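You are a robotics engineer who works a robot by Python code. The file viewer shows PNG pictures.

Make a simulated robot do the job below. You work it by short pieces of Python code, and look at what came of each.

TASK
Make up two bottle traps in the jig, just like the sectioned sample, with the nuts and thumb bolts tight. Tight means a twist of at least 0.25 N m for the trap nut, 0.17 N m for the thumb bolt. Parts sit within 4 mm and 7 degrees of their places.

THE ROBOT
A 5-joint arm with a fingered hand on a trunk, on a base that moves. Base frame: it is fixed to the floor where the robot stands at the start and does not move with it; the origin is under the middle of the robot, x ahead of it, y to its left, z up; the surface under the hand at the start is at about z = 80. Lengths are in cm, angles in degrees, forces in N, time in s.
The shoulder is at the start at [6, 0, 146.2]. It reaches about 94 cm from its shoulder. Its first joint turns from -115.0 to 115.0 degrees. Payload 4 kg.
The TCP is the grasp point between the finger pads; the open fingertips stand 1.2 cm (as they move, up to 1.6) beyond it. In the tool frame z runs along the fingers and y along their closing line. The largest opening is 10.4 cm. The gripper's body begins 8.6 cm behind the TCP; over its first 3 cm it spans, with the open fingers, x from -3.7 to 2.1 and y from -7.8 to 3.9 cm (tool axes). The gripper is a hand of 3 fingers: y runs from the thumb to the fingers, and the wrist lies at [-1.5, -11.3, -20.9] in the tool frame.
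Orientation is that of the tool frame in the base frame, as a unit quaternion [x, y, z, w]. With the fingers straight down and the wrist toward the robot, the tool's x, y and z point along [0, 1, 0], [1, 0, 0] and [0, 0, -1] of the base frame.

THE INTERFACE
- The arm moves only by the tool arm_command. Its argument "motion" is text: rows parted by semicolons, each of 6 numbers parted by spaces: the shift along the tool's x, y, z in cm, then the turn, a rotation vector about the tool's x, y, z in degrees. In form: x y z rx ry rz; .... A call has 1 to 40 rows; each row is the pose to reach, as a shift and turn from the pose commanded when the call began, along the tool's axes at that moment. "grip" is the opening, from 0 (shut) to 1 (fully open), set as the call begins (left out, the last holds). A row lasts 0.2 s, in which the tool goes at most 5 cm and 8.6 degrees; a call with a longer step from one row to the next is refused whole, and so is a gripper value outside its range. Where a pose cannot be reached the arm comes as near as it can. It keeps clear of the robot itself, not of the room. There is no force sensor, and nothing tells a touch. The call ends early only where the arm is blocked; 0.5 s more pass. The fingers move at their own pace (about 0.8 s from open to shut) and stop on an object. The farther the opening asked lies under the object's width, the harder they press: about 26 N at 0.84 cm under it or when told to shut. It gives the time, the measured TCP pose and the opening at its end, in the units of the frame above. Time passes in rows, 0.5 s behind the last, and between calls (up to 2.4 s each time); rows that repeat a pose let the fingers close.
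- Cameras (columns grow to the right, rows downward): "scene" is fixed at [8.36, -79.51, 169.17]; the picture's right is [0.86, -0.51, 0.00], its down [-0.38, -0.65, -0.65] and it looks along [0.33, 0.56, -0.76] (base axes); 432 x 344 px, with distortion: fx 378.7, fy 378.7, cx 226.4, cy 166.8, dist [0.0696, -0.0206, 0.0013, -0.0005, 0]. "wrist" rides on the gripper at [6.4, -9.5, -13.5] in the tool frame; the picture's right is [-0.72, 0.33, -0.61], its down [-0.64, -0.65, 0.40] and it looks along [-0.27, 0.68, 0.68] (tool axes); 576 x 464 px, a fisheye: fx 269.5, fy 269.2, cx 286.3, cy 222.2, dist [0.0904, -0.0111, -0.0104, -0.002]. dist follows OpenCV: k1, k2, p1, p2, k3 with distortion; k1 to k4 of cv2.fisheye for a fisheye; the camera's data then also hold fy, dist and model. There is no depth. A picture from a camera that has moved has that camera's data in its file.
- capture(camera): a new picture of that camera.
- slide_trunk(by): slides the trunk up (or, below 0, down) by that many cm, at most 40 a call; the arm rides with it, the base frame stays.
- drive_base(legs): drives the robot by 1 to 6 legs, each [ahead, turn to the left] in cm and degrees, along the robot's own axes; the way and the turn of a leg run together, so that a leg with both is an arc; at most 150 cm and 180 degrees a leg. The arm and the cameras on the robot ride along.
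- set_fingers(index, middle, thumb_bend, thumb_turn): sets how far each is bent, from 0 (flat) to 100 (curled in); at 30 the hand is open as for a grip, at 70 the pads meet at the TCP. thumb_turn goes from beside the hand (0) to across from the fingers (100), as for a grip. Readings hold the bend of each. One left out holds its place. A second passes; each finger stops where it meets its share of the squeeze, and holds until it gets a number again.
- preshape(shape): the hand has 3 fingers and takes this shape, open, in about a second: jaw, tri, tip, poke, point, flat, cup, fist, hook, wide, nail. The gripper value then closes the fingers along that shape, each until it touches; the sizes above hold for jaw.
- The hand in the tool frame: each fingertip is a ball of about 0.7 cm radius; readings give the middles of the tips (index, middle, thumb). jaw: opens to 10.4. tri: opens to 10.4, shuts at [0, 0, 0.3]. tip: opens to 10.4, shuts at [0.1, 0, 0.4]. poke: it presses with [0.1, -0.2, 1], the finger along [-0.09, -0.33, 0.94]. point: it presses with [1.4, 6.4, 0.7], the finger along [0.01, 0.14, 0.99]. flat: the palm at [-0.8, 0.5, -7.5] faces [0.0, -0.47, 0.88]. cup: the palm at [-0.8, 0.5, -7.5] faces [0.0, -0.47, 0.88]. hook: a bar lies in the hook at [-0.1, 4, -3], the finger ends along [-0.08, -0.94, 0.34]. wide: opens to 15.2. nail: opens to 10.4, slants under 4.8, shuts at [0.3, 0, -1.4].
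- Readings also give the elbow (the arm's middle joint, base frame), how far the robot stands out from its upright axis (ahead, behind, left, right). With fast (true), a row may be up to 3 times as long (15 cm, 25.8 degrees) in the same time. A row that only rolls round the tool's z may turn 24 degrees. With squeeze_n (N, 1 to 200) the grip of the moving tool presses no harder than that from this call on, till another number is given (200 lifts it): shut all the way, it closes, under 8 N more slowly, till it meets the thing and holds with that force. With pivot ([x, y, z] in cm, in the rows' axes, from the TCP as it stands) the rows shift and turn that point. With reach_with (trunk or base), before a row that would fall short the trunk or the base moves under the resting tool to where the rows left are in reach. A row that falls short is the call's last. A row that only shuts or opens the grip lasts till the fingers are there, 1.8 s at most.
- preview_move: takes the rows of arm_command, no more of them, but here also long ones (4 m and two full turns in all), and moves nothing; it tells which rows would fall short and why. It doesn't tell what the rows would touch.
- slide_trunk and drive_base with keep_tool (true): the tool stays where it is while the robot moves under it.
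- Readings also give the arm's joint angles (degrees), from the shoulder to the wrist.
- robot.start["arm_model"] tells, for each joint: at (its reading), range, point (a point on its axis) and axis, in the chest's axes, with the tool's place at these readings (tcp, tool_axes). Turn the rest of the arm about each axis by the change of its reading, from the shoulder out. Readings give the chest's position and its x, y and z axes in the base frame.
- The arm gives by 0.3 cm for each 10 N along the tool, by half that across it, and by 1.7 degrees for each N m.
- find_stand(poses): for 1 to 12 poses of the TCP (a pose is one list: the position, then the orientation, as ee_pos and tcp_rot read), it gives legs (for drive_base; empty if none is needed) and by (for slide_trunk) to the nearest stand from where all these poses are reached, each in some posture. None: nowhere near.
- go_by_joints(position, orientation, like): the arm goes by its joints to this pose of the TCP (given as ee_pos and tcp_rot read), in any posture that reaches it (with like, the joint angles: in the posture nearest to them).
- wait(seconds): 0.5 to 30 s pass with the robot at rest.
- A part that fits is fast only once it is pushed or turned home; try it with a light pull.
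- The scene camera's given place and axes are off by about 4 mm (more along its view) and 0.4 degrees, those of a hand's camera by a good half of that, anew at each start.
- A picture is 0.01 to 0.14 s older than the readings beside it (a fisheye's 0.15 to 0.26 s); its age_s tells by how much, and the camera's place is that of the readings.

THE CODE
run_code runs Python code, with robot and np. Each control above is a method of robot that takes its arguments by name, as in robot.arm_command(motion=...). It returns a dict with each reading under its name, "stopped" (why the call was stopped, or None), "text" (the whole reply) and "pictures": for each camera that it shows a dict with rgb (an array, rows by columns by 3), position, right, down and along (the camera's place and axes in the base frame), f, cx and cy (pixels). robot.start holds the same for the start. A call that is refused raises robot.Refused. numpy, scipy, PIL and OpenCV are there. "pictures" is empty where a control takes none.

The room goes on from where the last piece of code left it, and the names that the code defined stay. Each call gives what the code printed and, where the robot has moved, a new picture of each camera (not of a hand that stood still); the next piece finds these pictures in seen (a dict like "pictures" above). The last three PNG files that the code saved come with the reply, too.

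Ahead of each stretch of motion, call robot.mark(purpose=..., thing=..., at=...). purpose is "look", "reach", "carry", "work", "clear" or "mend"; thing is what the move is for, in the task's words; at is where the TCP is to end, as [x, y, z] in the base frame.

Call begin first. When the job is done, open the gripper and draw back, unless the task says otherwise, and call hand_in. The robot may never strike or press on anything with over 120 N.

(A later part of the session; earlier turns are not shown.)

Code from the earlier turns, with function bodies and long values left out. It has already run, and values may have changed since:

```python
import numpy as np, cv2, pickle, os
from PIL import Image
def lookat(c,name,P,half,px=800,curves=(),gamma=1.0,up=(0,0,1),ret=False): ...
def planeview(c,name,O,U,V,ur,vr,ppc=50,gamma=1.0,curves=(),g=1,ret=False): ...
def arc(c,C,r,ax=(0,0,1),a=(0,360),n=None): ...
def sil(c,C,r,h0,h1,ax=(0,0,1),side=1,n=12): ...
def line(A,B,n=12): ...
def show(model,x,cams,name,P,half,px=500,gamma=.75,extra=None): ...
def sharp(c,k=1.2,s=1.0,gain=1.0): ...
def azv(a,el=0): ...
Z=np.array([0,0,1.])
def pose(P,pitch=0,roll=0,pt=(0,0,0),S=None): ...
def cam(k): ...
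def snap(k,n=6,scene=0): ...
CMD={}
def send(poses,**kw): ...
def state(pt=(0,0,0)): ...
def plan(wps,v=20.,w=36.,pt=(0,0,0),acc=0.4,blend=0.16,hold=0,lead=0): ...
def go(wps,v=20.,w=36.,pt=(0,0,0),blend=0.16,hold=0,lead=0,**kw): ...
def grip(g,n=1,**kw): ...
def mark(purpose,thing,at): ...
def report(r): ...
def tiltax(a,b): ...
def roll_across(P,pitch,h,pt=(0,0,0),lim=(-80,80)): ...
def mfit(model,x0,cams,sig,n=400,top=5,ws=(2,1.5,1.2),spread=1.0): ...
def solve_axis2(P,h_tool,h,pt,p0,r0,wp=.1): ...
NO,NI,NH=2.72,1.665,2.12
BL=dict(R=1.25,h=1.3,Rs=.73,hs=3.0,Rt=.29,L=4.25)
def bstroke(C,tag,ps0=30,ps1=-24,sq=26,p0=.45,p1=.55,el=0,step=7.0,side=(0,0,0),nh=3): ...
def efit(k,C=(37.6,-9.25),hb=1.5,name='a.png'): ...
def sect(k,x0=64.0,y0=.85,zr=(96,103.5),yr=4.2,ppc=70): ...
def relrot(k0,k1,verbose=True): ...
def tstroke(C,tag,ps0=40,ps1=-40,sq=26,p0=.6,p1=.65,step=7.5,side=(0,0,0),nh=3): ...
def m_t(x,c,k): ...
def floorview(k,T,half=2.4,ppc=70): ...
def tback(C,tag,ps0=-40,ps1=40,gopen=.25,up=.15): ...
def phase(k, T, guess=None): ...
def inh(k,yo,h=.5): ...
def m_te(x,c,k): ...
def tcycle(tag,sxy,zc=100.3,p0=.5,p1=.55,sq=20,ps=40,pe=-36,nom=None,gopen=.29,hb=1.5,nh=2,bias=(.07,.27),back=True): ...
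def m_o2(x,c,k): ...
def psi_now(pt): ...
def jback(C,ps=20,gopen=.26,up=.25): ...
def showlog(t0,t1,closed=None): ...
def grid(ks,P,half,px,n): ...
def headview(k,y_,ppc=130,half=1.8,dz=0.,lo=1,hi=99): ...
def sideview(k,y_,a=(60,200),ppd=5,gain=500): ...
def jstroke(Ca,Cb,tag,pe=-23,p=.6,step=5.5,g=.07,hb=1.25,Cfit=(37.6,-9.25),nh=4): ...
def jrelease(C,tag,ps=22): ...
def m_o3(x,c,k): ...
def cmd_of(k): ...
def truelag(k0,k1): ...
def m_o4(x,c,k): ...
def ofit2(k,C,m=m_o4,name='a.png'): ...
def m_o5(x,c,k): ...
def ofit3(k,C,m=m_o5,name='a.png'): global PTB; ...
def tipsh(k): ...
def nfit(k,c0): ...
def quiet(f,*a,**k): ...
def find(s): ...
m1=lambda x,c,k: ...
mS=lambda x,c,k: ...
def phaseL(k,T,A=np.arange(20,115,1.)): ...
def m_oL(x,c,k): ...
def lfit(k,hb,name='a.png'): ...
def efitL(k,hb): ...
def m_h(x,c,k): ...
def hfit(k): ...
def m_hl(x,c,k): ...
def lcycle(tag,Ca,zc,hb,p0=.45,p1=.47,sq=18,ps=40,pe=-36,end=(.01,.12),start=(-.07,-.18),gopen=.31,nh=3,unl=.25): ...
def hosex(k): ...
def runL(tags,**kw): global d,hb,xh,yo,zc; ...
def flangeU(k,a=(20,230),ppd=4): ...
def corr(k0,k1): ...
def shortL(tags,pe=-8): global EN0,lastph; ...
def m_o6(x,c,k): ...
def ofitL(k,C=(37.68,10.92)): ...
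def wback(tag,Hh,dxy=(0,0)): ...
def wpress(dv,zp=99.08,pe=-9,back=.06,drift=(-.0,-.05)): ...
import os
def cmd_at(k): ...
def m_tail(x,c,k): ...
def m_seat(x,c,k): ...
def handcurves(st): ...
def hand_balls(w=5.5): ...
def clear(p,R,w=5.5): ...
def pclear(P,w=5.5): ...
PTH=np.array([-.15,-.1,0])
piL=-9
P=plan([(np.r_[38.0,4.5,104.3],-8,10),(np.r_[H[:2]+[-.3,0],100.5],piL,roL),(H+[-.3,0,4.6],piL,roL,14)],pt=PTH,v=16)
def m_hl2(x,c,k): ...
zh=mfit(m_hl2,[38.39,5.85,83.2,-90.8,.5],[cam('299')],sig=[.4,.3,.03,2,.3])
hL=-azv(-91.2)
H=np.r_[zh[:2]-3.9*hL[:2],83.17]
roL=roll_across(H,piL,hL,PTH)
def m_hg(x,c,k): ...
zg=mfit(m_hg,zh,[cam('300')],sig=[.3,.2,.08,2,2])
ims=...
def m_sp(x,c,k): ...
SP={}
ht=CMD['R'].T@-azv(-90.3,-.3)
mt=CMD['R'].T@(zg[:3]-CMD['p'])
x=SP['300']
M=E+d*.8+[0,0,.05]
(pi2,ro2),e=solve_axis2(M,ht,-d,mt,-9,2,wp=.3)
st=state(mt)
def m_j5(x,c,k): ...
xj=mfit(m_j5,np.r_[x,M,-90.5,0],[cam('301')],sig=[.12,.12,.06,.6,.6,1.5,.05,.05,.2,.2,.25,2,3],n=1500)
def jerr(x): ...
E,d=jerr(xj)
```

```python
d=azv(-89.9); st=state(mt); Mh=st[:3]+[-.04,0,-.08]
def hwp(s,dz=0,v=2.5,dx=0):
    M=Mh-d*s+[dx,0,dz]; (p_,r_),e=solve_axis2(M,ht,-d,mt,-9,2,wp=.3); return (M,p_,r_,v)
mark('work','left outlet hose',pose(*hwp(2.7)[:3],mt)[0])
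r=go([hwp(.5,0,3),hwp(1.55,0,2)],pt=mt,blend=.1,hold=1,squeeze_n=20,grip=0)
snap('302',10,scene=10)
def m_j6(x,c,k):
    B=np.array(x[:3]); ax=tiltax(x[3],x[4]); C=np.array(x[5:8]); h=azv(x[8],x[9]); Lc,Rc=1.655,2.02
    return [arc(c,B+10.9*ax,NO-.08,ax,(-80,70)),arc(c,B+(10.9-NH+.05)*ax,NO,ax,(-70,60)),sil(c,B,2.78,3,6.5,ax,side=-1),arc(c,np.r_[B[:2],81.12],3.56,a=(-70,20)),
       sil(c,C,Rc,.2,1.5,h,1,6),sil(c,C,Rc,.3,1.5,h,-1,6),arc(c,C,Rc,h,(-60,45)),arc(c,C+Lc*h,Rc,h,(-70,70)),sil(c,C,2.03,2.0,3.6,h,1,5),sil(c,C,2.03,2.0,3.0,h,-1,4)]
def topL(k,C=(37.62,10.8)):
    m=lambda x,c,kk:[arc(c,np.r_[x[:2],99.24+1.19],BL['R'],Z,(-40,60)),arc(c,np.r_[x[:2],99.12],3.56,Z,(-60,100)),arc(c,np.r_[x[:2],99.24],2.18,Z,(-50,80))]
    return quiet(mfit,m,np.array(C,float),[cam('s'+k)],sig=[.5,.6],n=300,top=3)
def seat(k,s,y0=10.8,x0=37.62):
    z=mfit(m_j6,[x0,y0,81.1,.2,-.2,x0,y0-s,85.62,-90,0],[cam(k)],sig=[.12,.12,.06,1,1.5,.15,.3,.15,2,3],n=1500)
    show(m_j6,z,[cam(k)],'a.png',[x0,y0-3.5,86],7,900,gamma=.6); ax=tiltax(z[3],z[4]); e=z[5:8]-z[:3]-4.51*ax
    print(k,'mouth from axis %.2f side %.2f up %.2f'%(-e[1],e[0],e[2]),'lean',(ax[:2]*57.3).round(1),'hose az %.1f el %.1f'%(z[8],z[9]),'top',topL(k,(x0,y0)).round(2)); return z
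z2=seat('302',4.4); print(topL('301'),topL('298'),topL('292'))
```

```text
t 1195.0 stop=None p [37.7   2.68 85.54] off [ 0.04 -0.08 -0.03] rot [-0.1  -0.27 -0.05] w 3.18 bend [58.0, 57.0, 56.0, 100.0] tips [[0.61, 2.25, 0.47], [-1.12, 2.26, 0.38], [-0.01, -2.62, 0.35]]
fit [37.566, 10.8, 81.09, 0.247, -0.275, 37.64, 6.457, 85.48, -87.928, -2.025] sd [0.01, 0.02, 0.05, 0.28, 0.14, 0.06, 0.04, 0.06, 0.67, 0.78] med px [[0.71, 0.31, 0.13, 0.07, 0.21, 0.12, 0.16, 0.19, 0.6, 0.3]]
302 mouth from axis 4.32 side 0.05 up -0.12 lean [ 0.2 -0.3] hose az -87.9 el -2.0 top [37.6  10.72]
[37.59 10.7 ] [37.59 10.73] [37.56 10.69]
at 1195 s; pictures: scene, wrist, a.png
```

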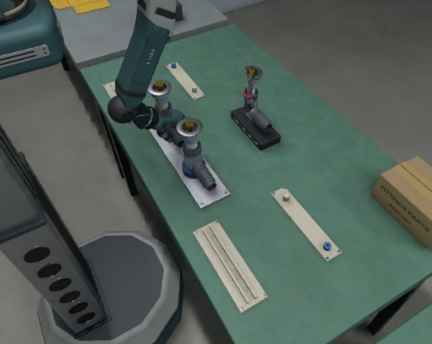

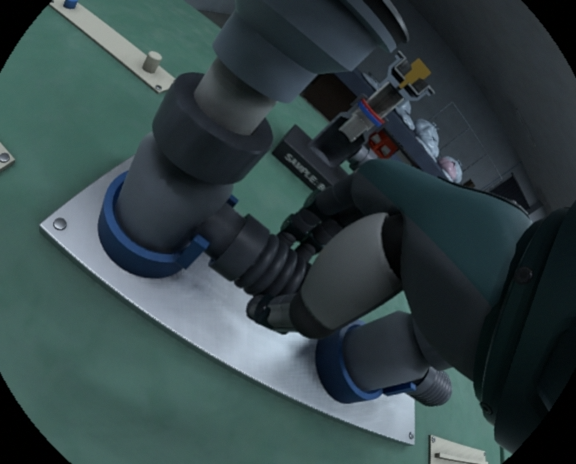

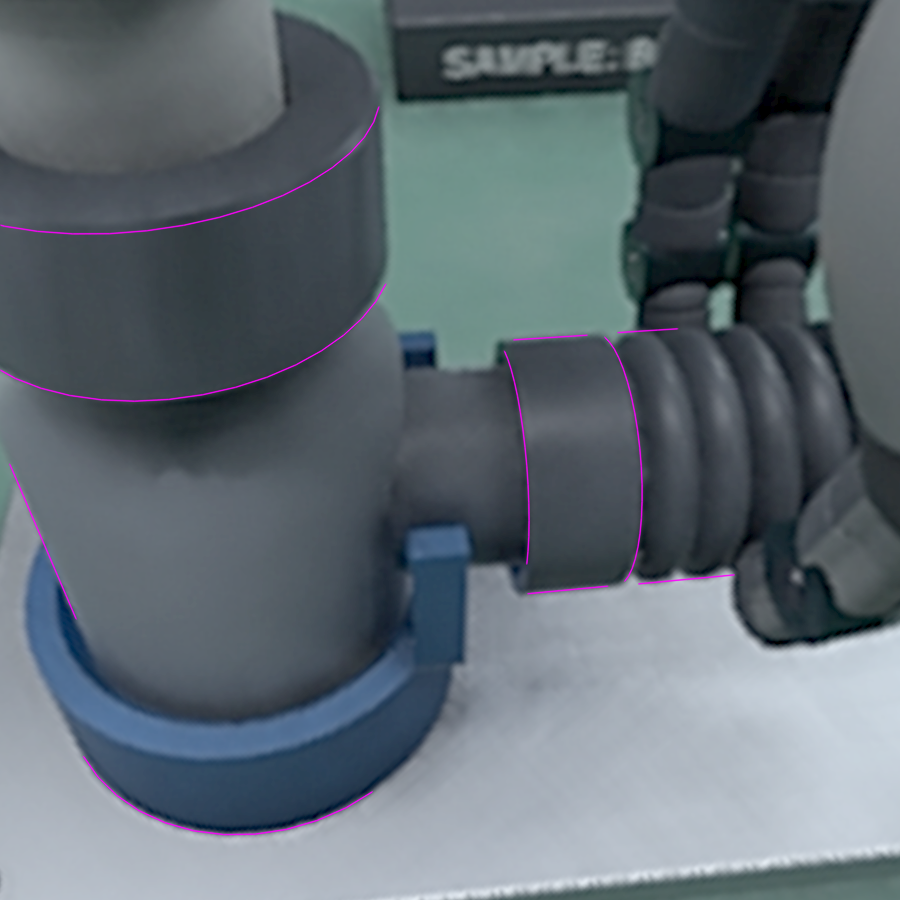

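```python
r=go([hwp(2.2,.04,1.8,-.05),hwp(2.8,.04,1.2,-.08)],pt=mt,blend=.1,hold=1)
snap('303',10,scene=10)
z3=seat('303',3.6)
```

```text
t 1196.9 stop=None p [37.71  3.63 85.68] off [ 0.07 -0.38  0.15] rot [-0.18 -0.23 -0.18] w 3.18 bend [58.0, 57.0, 58.0, 100.0] tips [[0.61, 2.25, 0.47], [-1.2, 2.29, 0.36], [-0.08, -2.63, 0.42]]
fit [37.671, 10.753, 81.102, -0.067, 0.081, 37.748, 7.247, 85.536, -88.876, -1.694] sd [0.02, 0.02, 0.05, 0.29, 0.17, 0.05, 0.04, 0.06, 0.7, 0.79] med px [[0.73, 0.33, 0.31, 0.19, 0.06, 0.15, 0.25, 0.25, 0.86, 0.59]]
303 mouth from axis 3.51 side 0.08 up -0.08 lean [-0.1  0.1] hose az -88.9 el -1.7 top [37.57 10.78]
at 1197 s; pictures: scene, wrist, a.png
```

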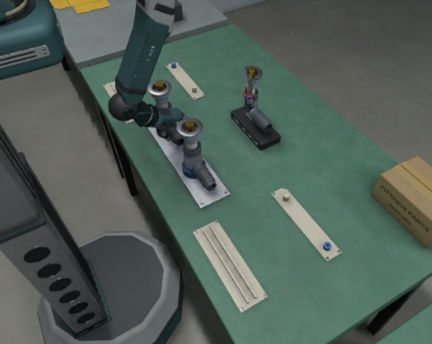

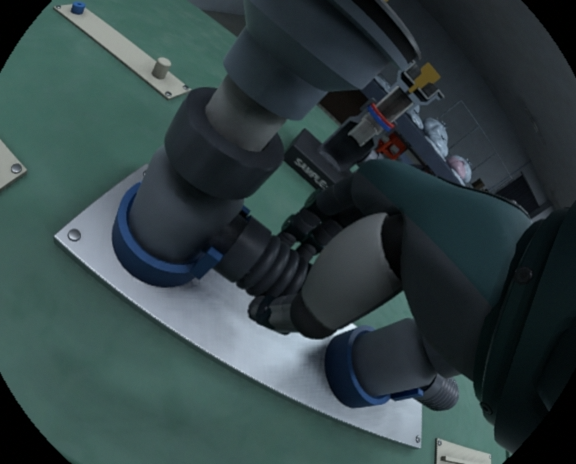

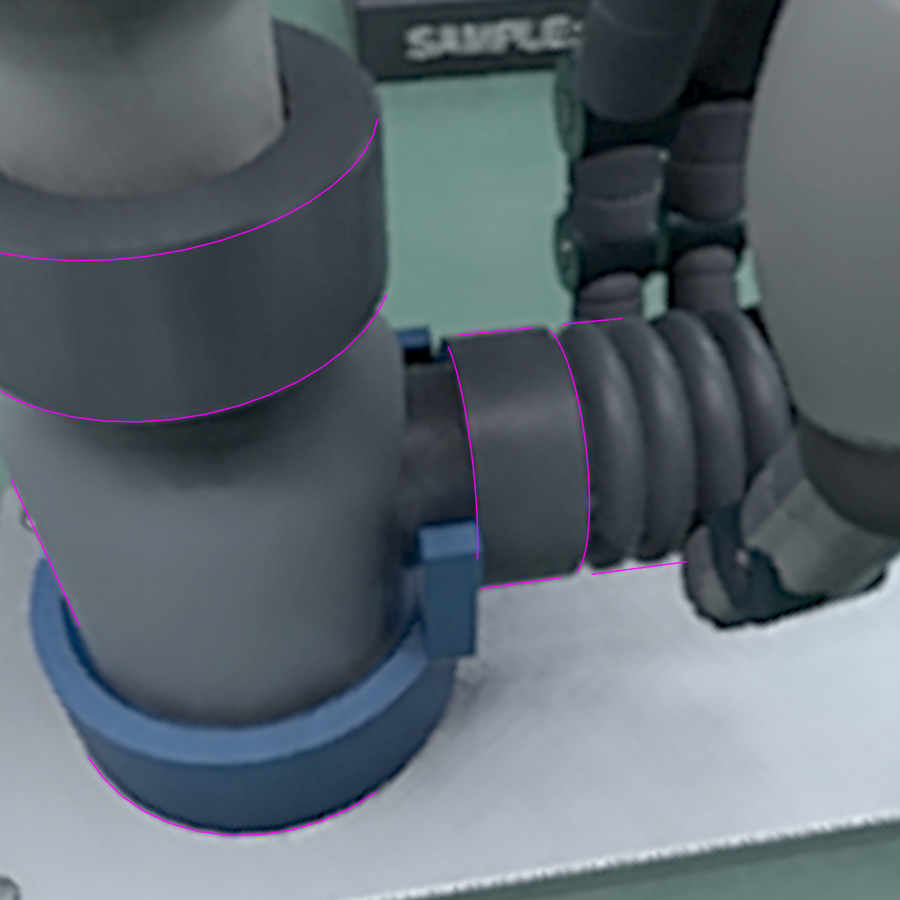

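```python
ims=[]
for k in ['15','16','5','299','301','302']:
    planeview(sharp(cam(k),k=.8,gain=1.5),'c.png',(64.1,.85,82.75),(0,-1,0),(0,0,1),(-3.5,8.5),(0,9),ppc=52,gamma=.7,g=1)
    im=np.array(Image.open('c.png').convert('RGB')); cv2.putText(im,k,(25,45),0,.8,(255,255,0),2); ims.append(im)
Image.fromarray(np.vstack([np.hstack(ims[:3]),np.hstack(ims[3:])])).save('a.png'); os.remove('c.png')
for k in ['15','16','5','299','301','302']: print(k,cam(k)['position'].round(1))
```

```text
15 [ 44.2   5.7 102.8]
16 [41.5  7.6 96.1]
5 [ 48.2  -7.7 100.3]
299 [27.1  8.1 99.8]
301 [26.5  7.5 97.7]
302 [26.4  8.5 97.6]
at 1197 s; pictures: a.png
```

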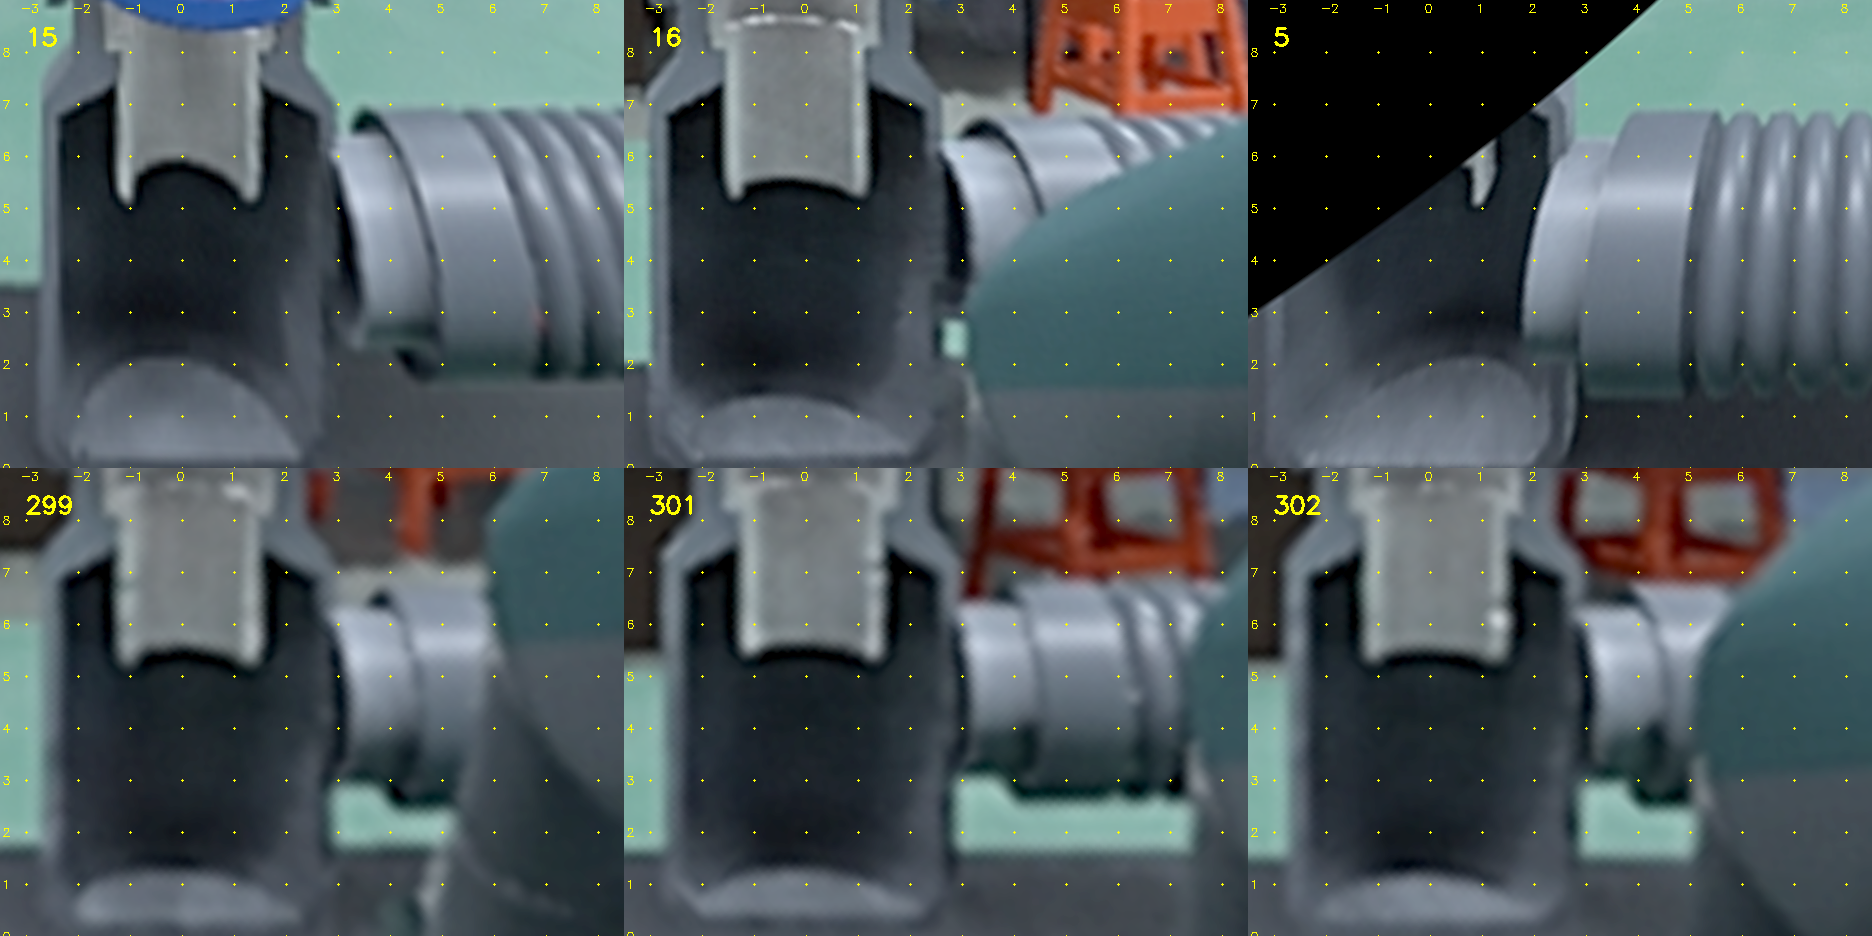

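```python
def mk_samp(full):
    def m(x,c,k):
        B=np.array([64.1,x[0],x[1]]); h=azv(-90); C=B+4.51*Z+h*x[2]; Y=np.array([0,1.,0])
        L=[line(B+Y*x[3]+5.6*Z,B+Y*x[3]+6.9*Z,6),line(B-Y*x[3]+5.6*Z,B-Y*x[3]+6.9*Z,6),line(B+Y*x[4]+3*Z,B+Y*x[4]+6.3*Z,8),line(B+Y*2.78+2*Z,B+Y*2.78+6*Z,8),
           arc(c,C,2.02,h,full),sil(c,C,2.02,.4,1.2,h,1,5),sil(c,C,2.02,.4,1.2,h,-1,5)]
        return L
    return m
ims=[]
for k,a in [('15',(-70,70)),('301',(-70,70)),('299',(-70,70)),('302',(-70,70)),('300',(-70,70)),('16',(-80,-20))]:
    m=mk_samp(a); z=mfit(m,[.75,82.8,3.9,1.45,2.42],[cam(k)],sig=[.3,.2,.3,.05,.08],n=800); print(k,z.round(2))
    im=np.ascontiguousarray(lookat(sharp(cam(k),.8,gain=1.5),None,[64.1,-1.5,87.3],6,600,curves=m(z,cam(k),0),gamma=.7,ret=True)[1]); cv2.putText(im,k,(5,25),0,.8,(255,255,0),2); ims.append(im)
Image.fromarray(np.vstack([np.hstack(ims[:3]),np.hstack(ims[3:])])).save('a.png')
```

```text
fit [0.794, 82.715, 3.974, 1.427, 2.447] sd [0.02, 0.03, 0.03, 0.03, 0.03] med px [[1.38, 0.1, 0.12, 0.18, 0.2, 0.06, 0.21]]
15 [ 0.79 82.71  3.97  1.43  2.45]
fit [0.767, 82.943, 3.957, 1.406, 2.461] sd [0.03, 0.03, 0.04, 0.03, 0.04] med px [[0.37, 0.11, 0.08, 0.18, 0.3, 0.02, 0.6]]
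301 [ 0.77 82.94  3.96  1.41  2.46]
fit [0.743, 82.798, 3.337, 1.409, 2.459] sd [0.02, 0.03, 0.04, 0.03, 0.04] med px [[0.27, 0.03, 0.11, 0.08, 0.19, 0.13, 0.28]]
299 [ 0.74 82.8   3.34  1.41  2.46]
fit [0.781, 82.873, 3.73, 1.412, 2.457] sd [0.03, 0.05, 0.04, 0.03, 0.04] med px [[0.46, 0.06, 0.09, 0.12, 0.44, 0.22, 0.49]]
302 [ 0.78 82.87  3.73  1.41  2.46]
fit [0.659, 82.847, 3.852, 1.412, 2.451] sd [0.03, 0.04, 0.05, 0.03, 0.04] med px [[0.5, 0.06, 0.09, 0.31, 0.56, 0.18, 0.64]]
300 [ 0.66 82.85  3.85  1.41  2.45]
fit [1.064, 82.91, 3.848, 1.378, 2.452] sd [0.02, 0.04, 0.05, 0.02, 0.03] med px [[0.29, 0.07, 0.13, 0.24, 0.33, None, 0.32]]
16 [ 1.06 82.91  3.85  1.38  2.45]
at 1197 s; pictures: a.png
```

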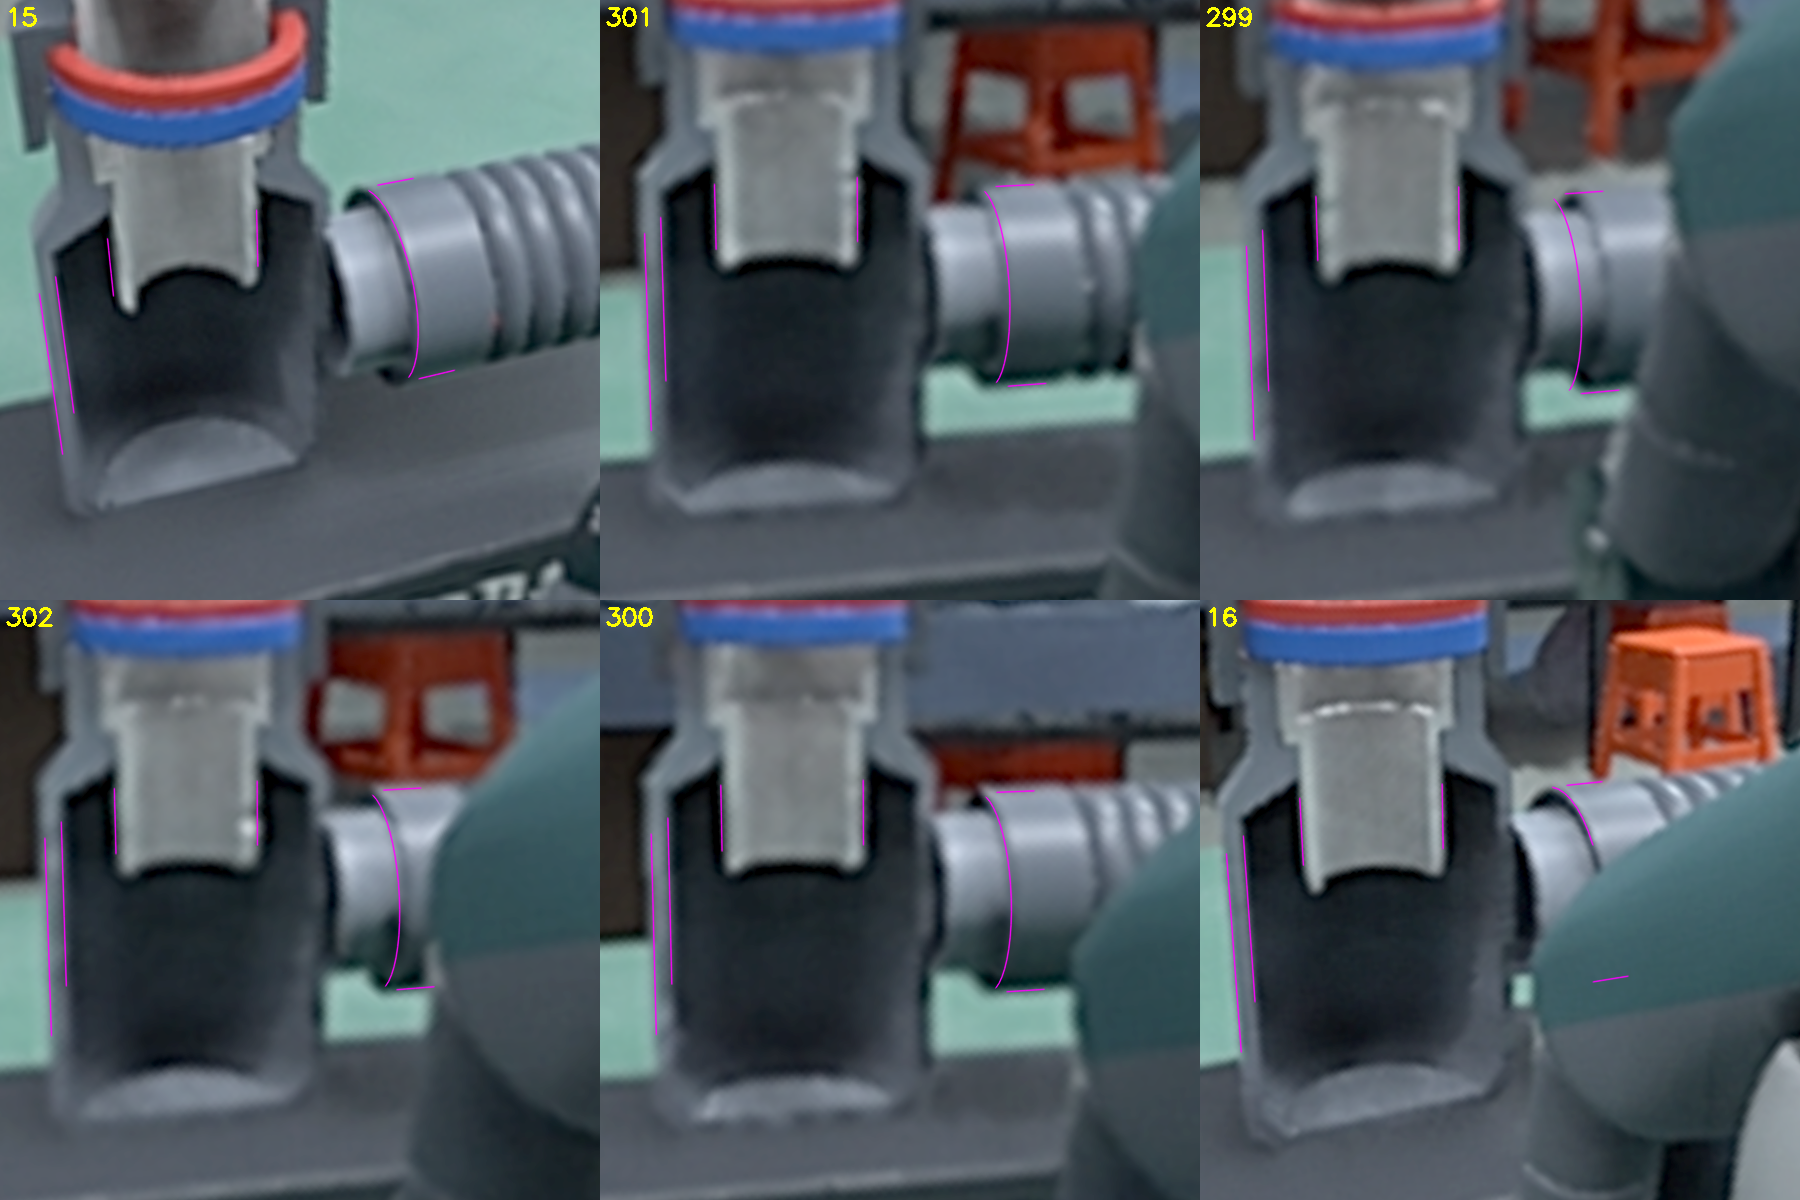

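```python
def m_post(x,c,k):
    # nest centre x0,y0 ; posts: inner, outer lateral ; y from a to b (distance from the axis) ; top z
    X,Y,li,lo,a,b,zt=x[:7]; P=lambda l,s,z:np.array([X+l,Y-s,z])
    L=[arc(c,[X,Y,81.12],3.56,a=(-70,25)),arc(c,[X,Y,x[7]],3.56,a=(-70,15))]
    L+=[line(P(-lo,b,zt-.1),P(-lo,b,zt-1.6),8),line(P(-lo,a,zt-.1),P(-lo,a,zt-1.4),8),line(P(-lo,a+.1,zt),P(-lo,b-.1,zt),6),line(P(-li,a+.1,zt),P(-li,b-.1,zt),6),line(P(-li-.05,b,zt),P(-lo+.05,b,zt),4),
        line(P(lo,b-.45,zt),P(lo,b-.08,zt),4),line(P(li+.05,b,zt),P(lo-.05,b,zt),4),line(P(li,b,zt-.05),P(li,b,zt-.35),4)]
    return L
ims=[]; PO={}
for k in ['301','302','303']:
    z=mfit(m_post,[37.62,10.8,1.75,2.3,2.7,3.45,85.9,83.3],[cam(k)],sig=[.1,.1,.15,.2,.15,.15,.3,.3],n=2500,top=6); PO[k]=z; print(k,z.round(2),'face y %.2f'%(z[1]-z[5]))
    im=np.ascontiguousarray(lookat(sharp(cam(k),.8,gain=1.7),None,[37.6,7.6,85.3],3.6,620,curves=m_post(z,cam(k),0),gamma=.7,ret=True)[1]); ims.append(im)
ims2=[lookat(sharp(cam(k),.8,gain=1.7),None,[37.6,7.6,85.3],3.6,620,gamma=.7,ret=True)[1] for k in ['19','20','303']]
Image.fromarray(np.vstack([np.hstack(ims),np.hstack(ims2)])).save('a.png'); print(z3.round(2))
```

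```text
fit [37.629, 10.783, 1.914, 2.409, 2.704, 3.515, 86.492, 83.652] sd [0.01, 0.02, 0.02, 0.02, 0.02, 0.02, 0.02, 0.04] med px [[0.05, 0.07, 0.15, 0.07, 0.1, 0.03, 0.08, 0.09, 0.38, 0.48]]
301 [37.63 10.78  1.91  2.41  2.7   3.52 86.49 83.65] face y 7.27
fit [37.572, 10.801, 1.714, 2.221, 2.719, 3.514, 86.238, 83.653] sd [0.01, 0.02, 0.02, 0.02, 0.03, 0.02, 0.02, 0.04] med px [[0.07, 0.07, 0.05, 0.39, 0.08, 0.03, 0.44, 0.07, 0.44, 0.72]]
302 [37.57 10.8   1.71  2.22  2.72  3.51 86.24 83.65] face y 7.29
fit [37.674, 10.732, 1.906, 2.401, 2.69, 3.479, 86.447, 83.636] sd [0.01, 0.02, 0.02, 0.02, 0.02, 0.02, 0.02, 0.04] med px [[0.09, 0.05, 0.27, 0.17, 0.03, 0.04, 0.36, 0.02, 0.08, 0.6]]
303 [37.67 10.73  1.91  2.4   2.69  3.48 86.45 83.64] face y 7.25
[ 37.67  10.75  81.1   -0.07   0.08  37.75   7.25  85.54 -88.88  -1.69]
at 1197 s; pictures: a.png
```

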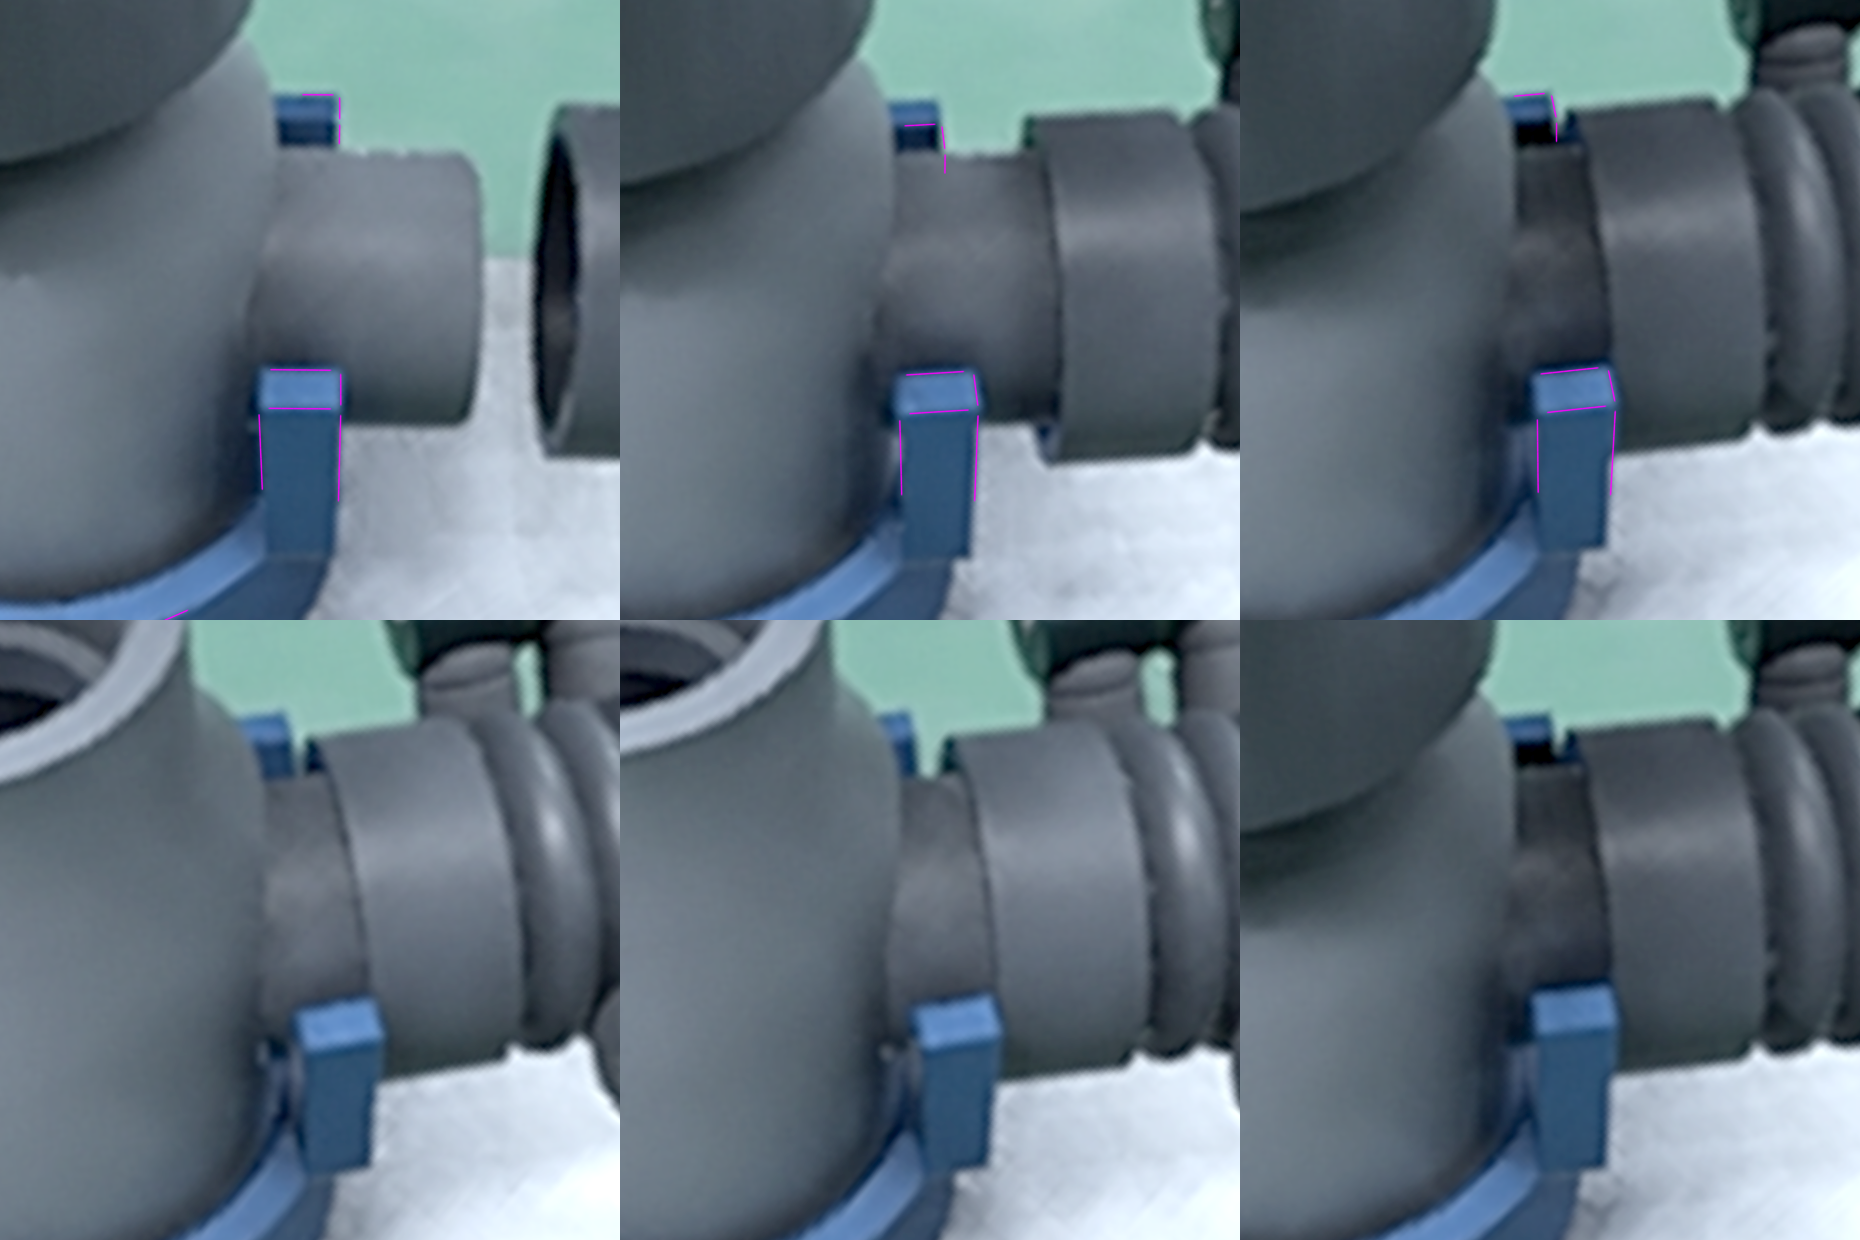

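```python
mark('work','left outlet hose',pose(*hwp(1.95)[:3],mt)[0])
r=go([hwp(2.4,.1,1.5,-.08),hwp(1.95,.15,.8,-.08)],pt=mt,blend=.1,hold=1)
snap('304',10,scene=10)
z4=seat('304',3.7)
```

```text
t 1198.8 stop=None p [37.67  3.3  85.64] off [ 0.06  0.14 -0.05] rot [-0.22 -0.28  0.2 ] w 3.18 bend [58.0, 58.0, 55.0, 100.0] tips [[0.61, 2.25, 0.47], [-1.06, 2.31, 0.41], [0.23, -2.61, 0.32]]
fit [37.626, 10.788, 81.073, -0.151, -0.602, 37.665, 7.264, 85.467, -89.321, -1.538] sd [0.02, 0.02, 0.05, 0.27, 0.14, 0.05, 0.03, 0.06, 0.72, 0.78] med px [[0.74, 0.42, 0.13, 0.15, 0.06, 0.05, 0.49, 0.11, 0.89, 0.34]]
304 mouth from axis 3.48 side 0.05 up -0.12 lean [-0.2 -0.6] hose az -89.3 el -1.5 top [37.54 10.61]
at 1199 s; pictures: scene, wrist, a.png
```

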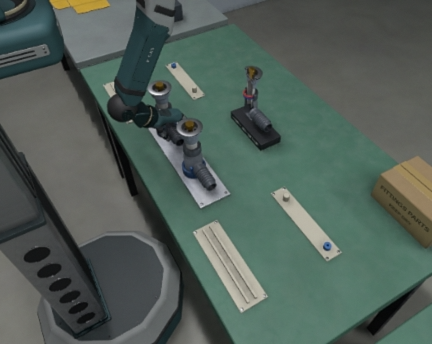

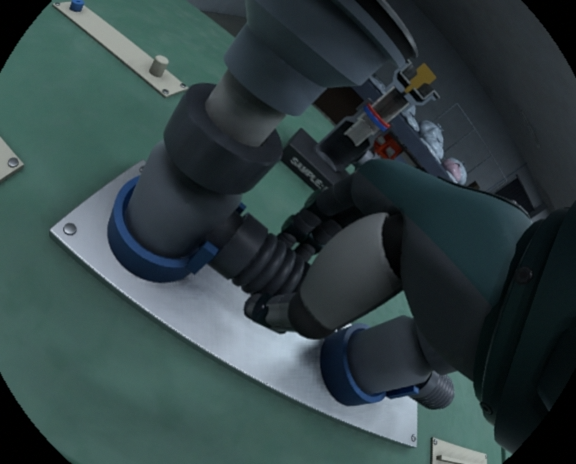

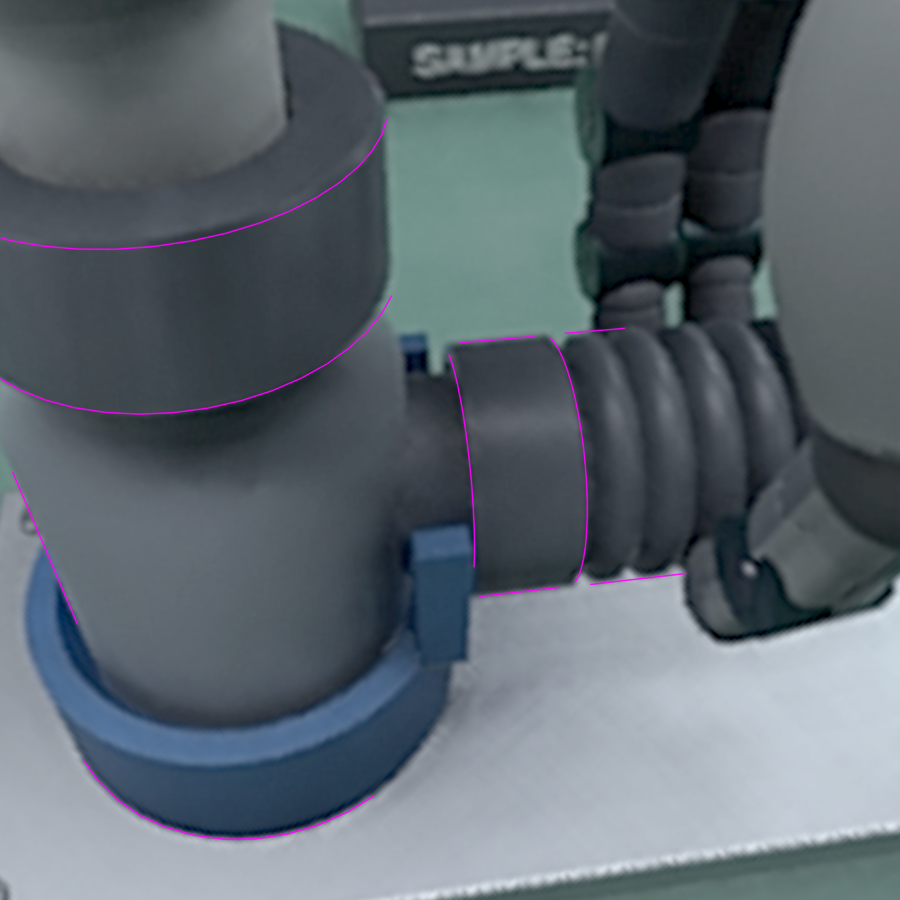

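```python
mark('work','left outlet hose',pose(*hwp(1.65)[:3],mt)[0])
r=go([hwp(1.65,.25,.6,-.08)],pt=mt,blend=.1,hold=1)
snap('305',10,scene=10)
z5=seat('305',3.65)
```

```text
t 1200.0 stop=None p [37.71  2.81 85.81] off [ 0.12 -0.05 -0.  ] rot [-0.07 -0.06 -0.09] w 3.14 bend [58.0, 58.0, 55.0, 100.0] tips [[0.47, 2.26, 0.37], [-1.06, 2.31, 0.41], [0.0, -2.57, 0.35]]
fit [37.607, 10.888, 81.111, 0.17, -0.693, 37.667, 6.635, 85.611, -88.284, -1.42] sd [0.02, 0.02, 0.05, 0.26, 0.12, 0.05, 0.04, 0.06, 0.72, 0.78] med px [[0.19, 0.71, 0.09, 0.09, 0.12, 0.08, 0.23, 0.31, 0.55, 0.75]]
305 mouth from axis 4.20 side 0.05 up -0.01 lean [ 0.2 -0.7] hose az -88.3 el -1.4 top [37.57 10.71]
at 1200 s; pictures: scene, wrist, a.png
```

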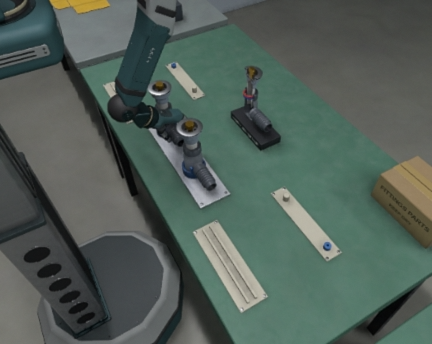

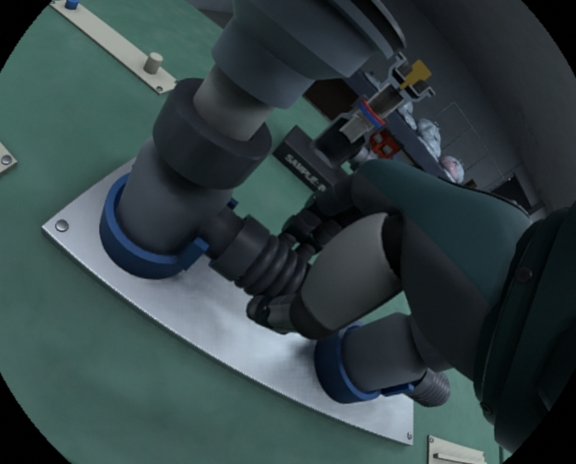

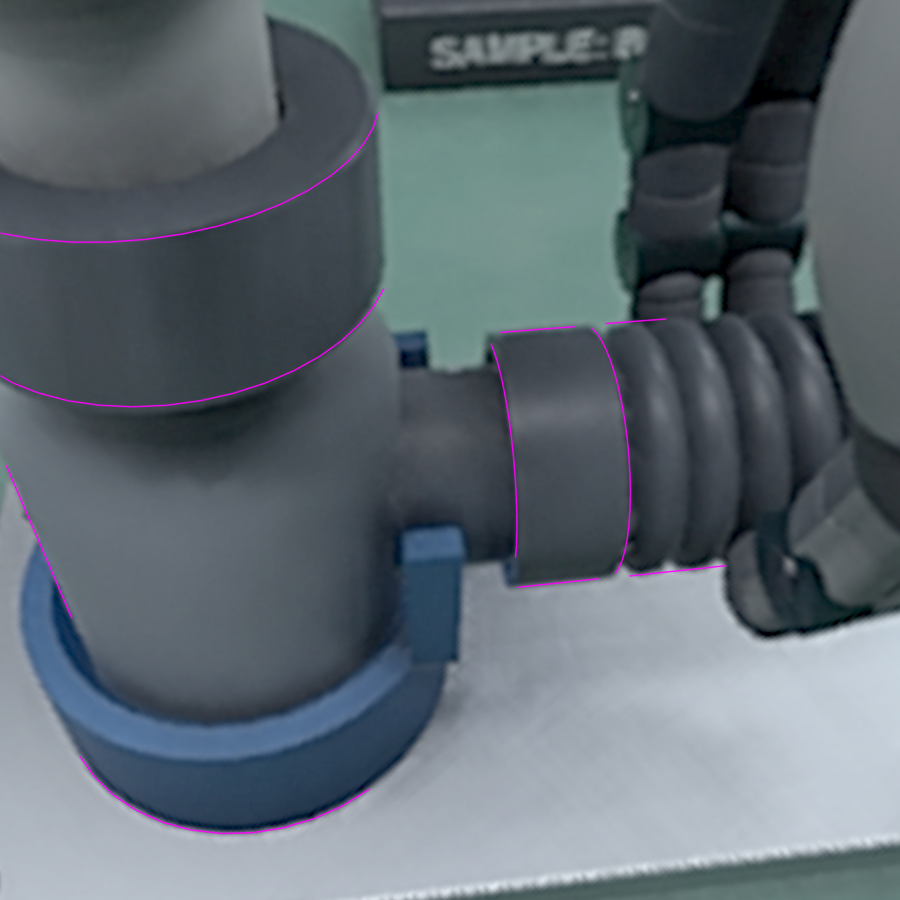

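```python
mark('work','left outlet hose',pose(*hwp(2.12)[:3],mt)[0])
r=go([hwp(0.0,.15,3.5,-.06),hwp(-0.05,.15,.3,-.06),hwp(1.5,.17,2.5,-.07),hwp(2.12,.2,1.0,-.08)],pt=mt,blend=.1,hold=1)
snap('306',10,scene=10)
z6=seat('306',3.78)
```

```text
t 1202.8 stop=None p [37.64  3.24 85.73] off [ 0.03 -0.09 -0.  ] rot [-0.16 -0.21  0.2 ] w 3.17 bend [58.0, 58.0, 55.0, 100.0] tips [[0.47, 2.26, 0.37], [-1.06, 2.31, 0.41], [0.0, -2.57, 0.35]]
fit [37.681, 10.883, 81.096, 0.557, 0.448, 37.683, 7.142, 85.642, -88.64, -1.2] sd [0.02, 0.02, 0.05, 0.29, 0.14, 0.05, 0.04, 0.06, 0.71, 0.76] med px [[0.2, 0.79, 0.21, 0.08, 0.15, 0.08, 0.22, 0.27, 0.68, 0.78]]
306 mouth from axis 3.78 side -0.04 up 0.04 lean [0.6 0.4] hose az -88.6 el -1.2 top [37.56 10.73]
at 1203 s; pictures: scene, wrist, a.png
```

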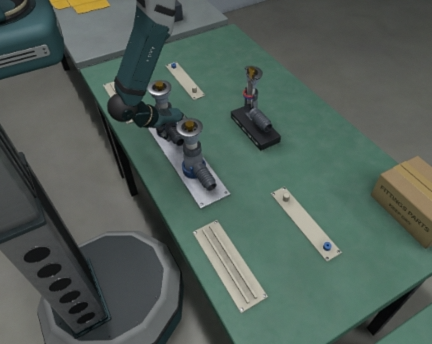

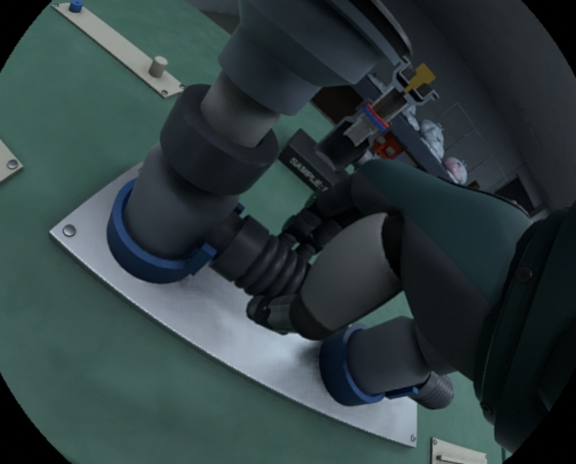

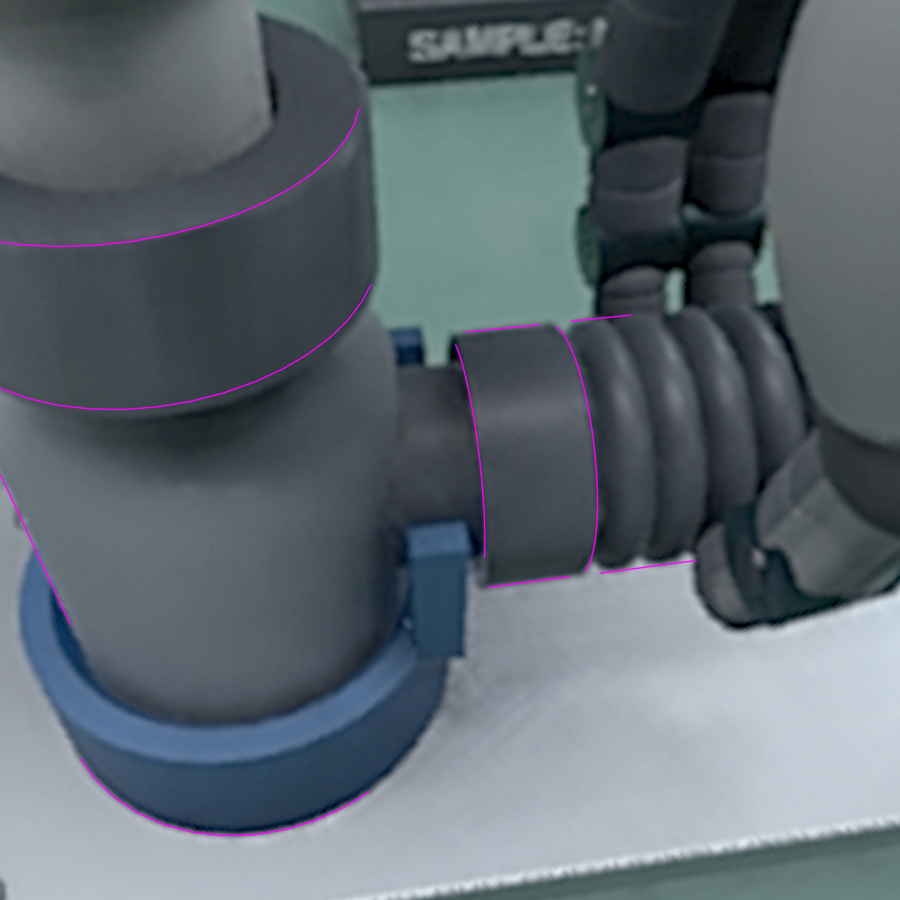

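```python
mark('work','left outlet hose',pose(*hwp(1.72)[:3],mt)[0])
r=go([hwp(1.72,.2,.8,-.08)],pt=mt,blend=.1,hold=1)
snap('307',10,scene=10)
z7=seat('307',3.95)
```

```text
t 1204.0 stop=None p [37.66  2.85 85.85] off [ 0.07 -0.08  0.09] rot [ 0.05 -0.39  0.07] w 3.17 bend [58.0, 58.0, 55.0, 100.0] tips [[0.47, 2.26, 0.37], [-1.06, 2.31, 0.41], [0.0, -2.57, 0.35]]
fit [37.432, 10.741, 81.113, 0.09, -0.621, 37.551, 6.66, 85.501, -88.898, -1.638] sd [0.02, 0.02, 0.05, 0.28, 0.14, 0.06, 0.04, 0.06, 0.75, 0.81] med px [[0.23, 0.56, 0.1, 0.07, 0.4, 0.08, 0.16, 0.2, 0.22, 0.9]]
307 mouth from axis 4.03 side 0.11 up -0.12 lean [ 0.1 -0.6] hose az -88.9 el -1.6 top [37.55 10.69]
at 1204 s; pictures: scene, wrist, a.png
```

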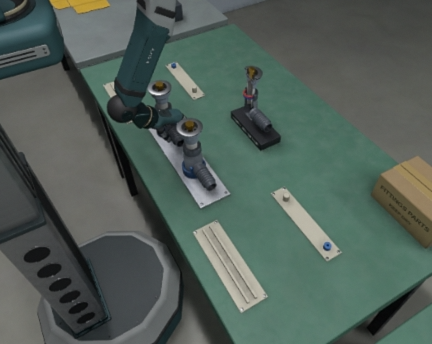

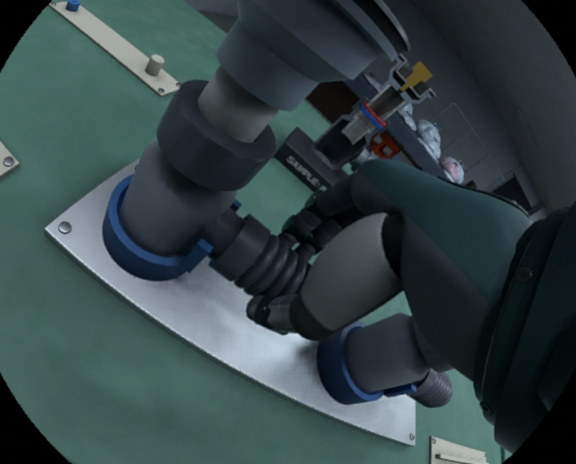

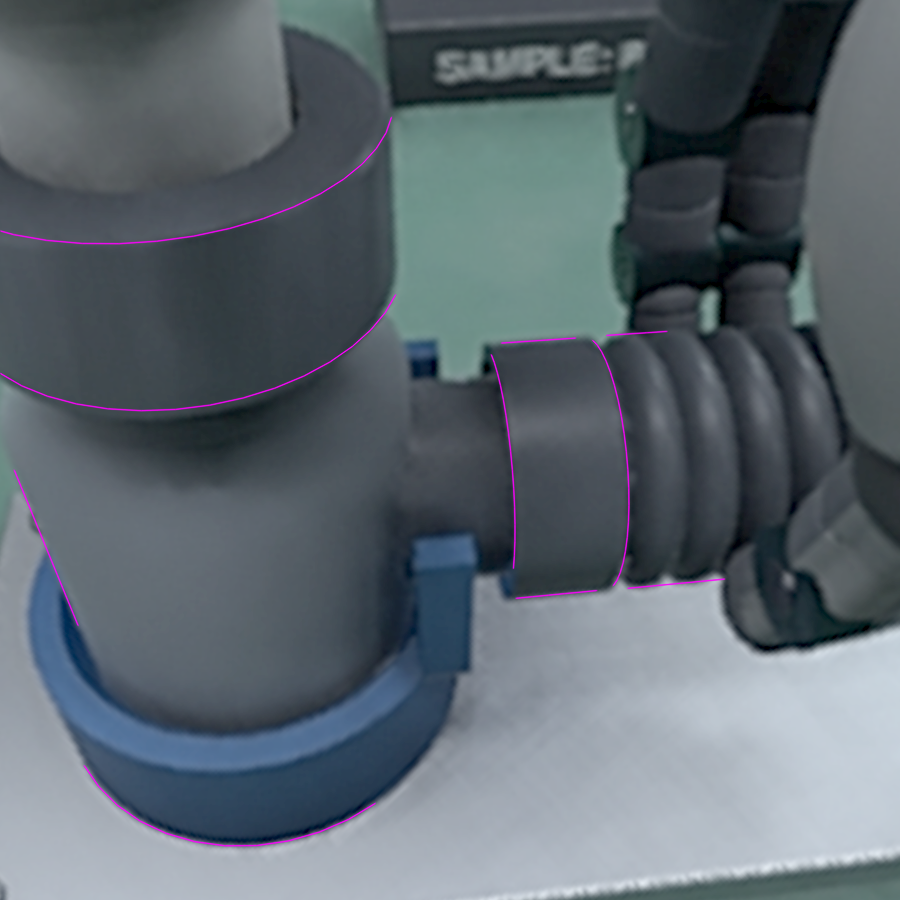

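```python
ims=[]
for k,P_ in [('6',[54.3,-13.45,82.2]),('7',[37.4,-15.0,85.5]),('16',[50.33,4.5,82.15]),('17',[37.4,4.9,85.2]),('301',[37.7,4.9,85.7]),('5',[54.3,-13.45,82.2])]:
    c=cam(k); c=dict(c); f=c['f32']; c['f32']=np.clip(f*3.0,0,255)
    im=np.ascontiguousarray(lookat(sharp(c,.6),None,P_,3.2,600,gamma=.7,ret=True)[1]); cv2.putText(im,k,(5,25),0,.8,(255,255,0),2); ims.append(im); print(k,(cam(k)['position']-P_).round(1))
Image.fromarray(np.vstack([np.hstack(ims[:3]),np.hstack(ims[3:])])).save('a.png')
```

```text
6 [-6.4  5.5 13.9]
7 [-2.   4.1 15.5]
16 [-8.9  3.1 13.9]
17 [-9.7  3.1 13.8]
301 [-11.2   2.6  12. ]
5 [-6.1  5.7 18.1]
at 1204 s; pictures: a.png
```

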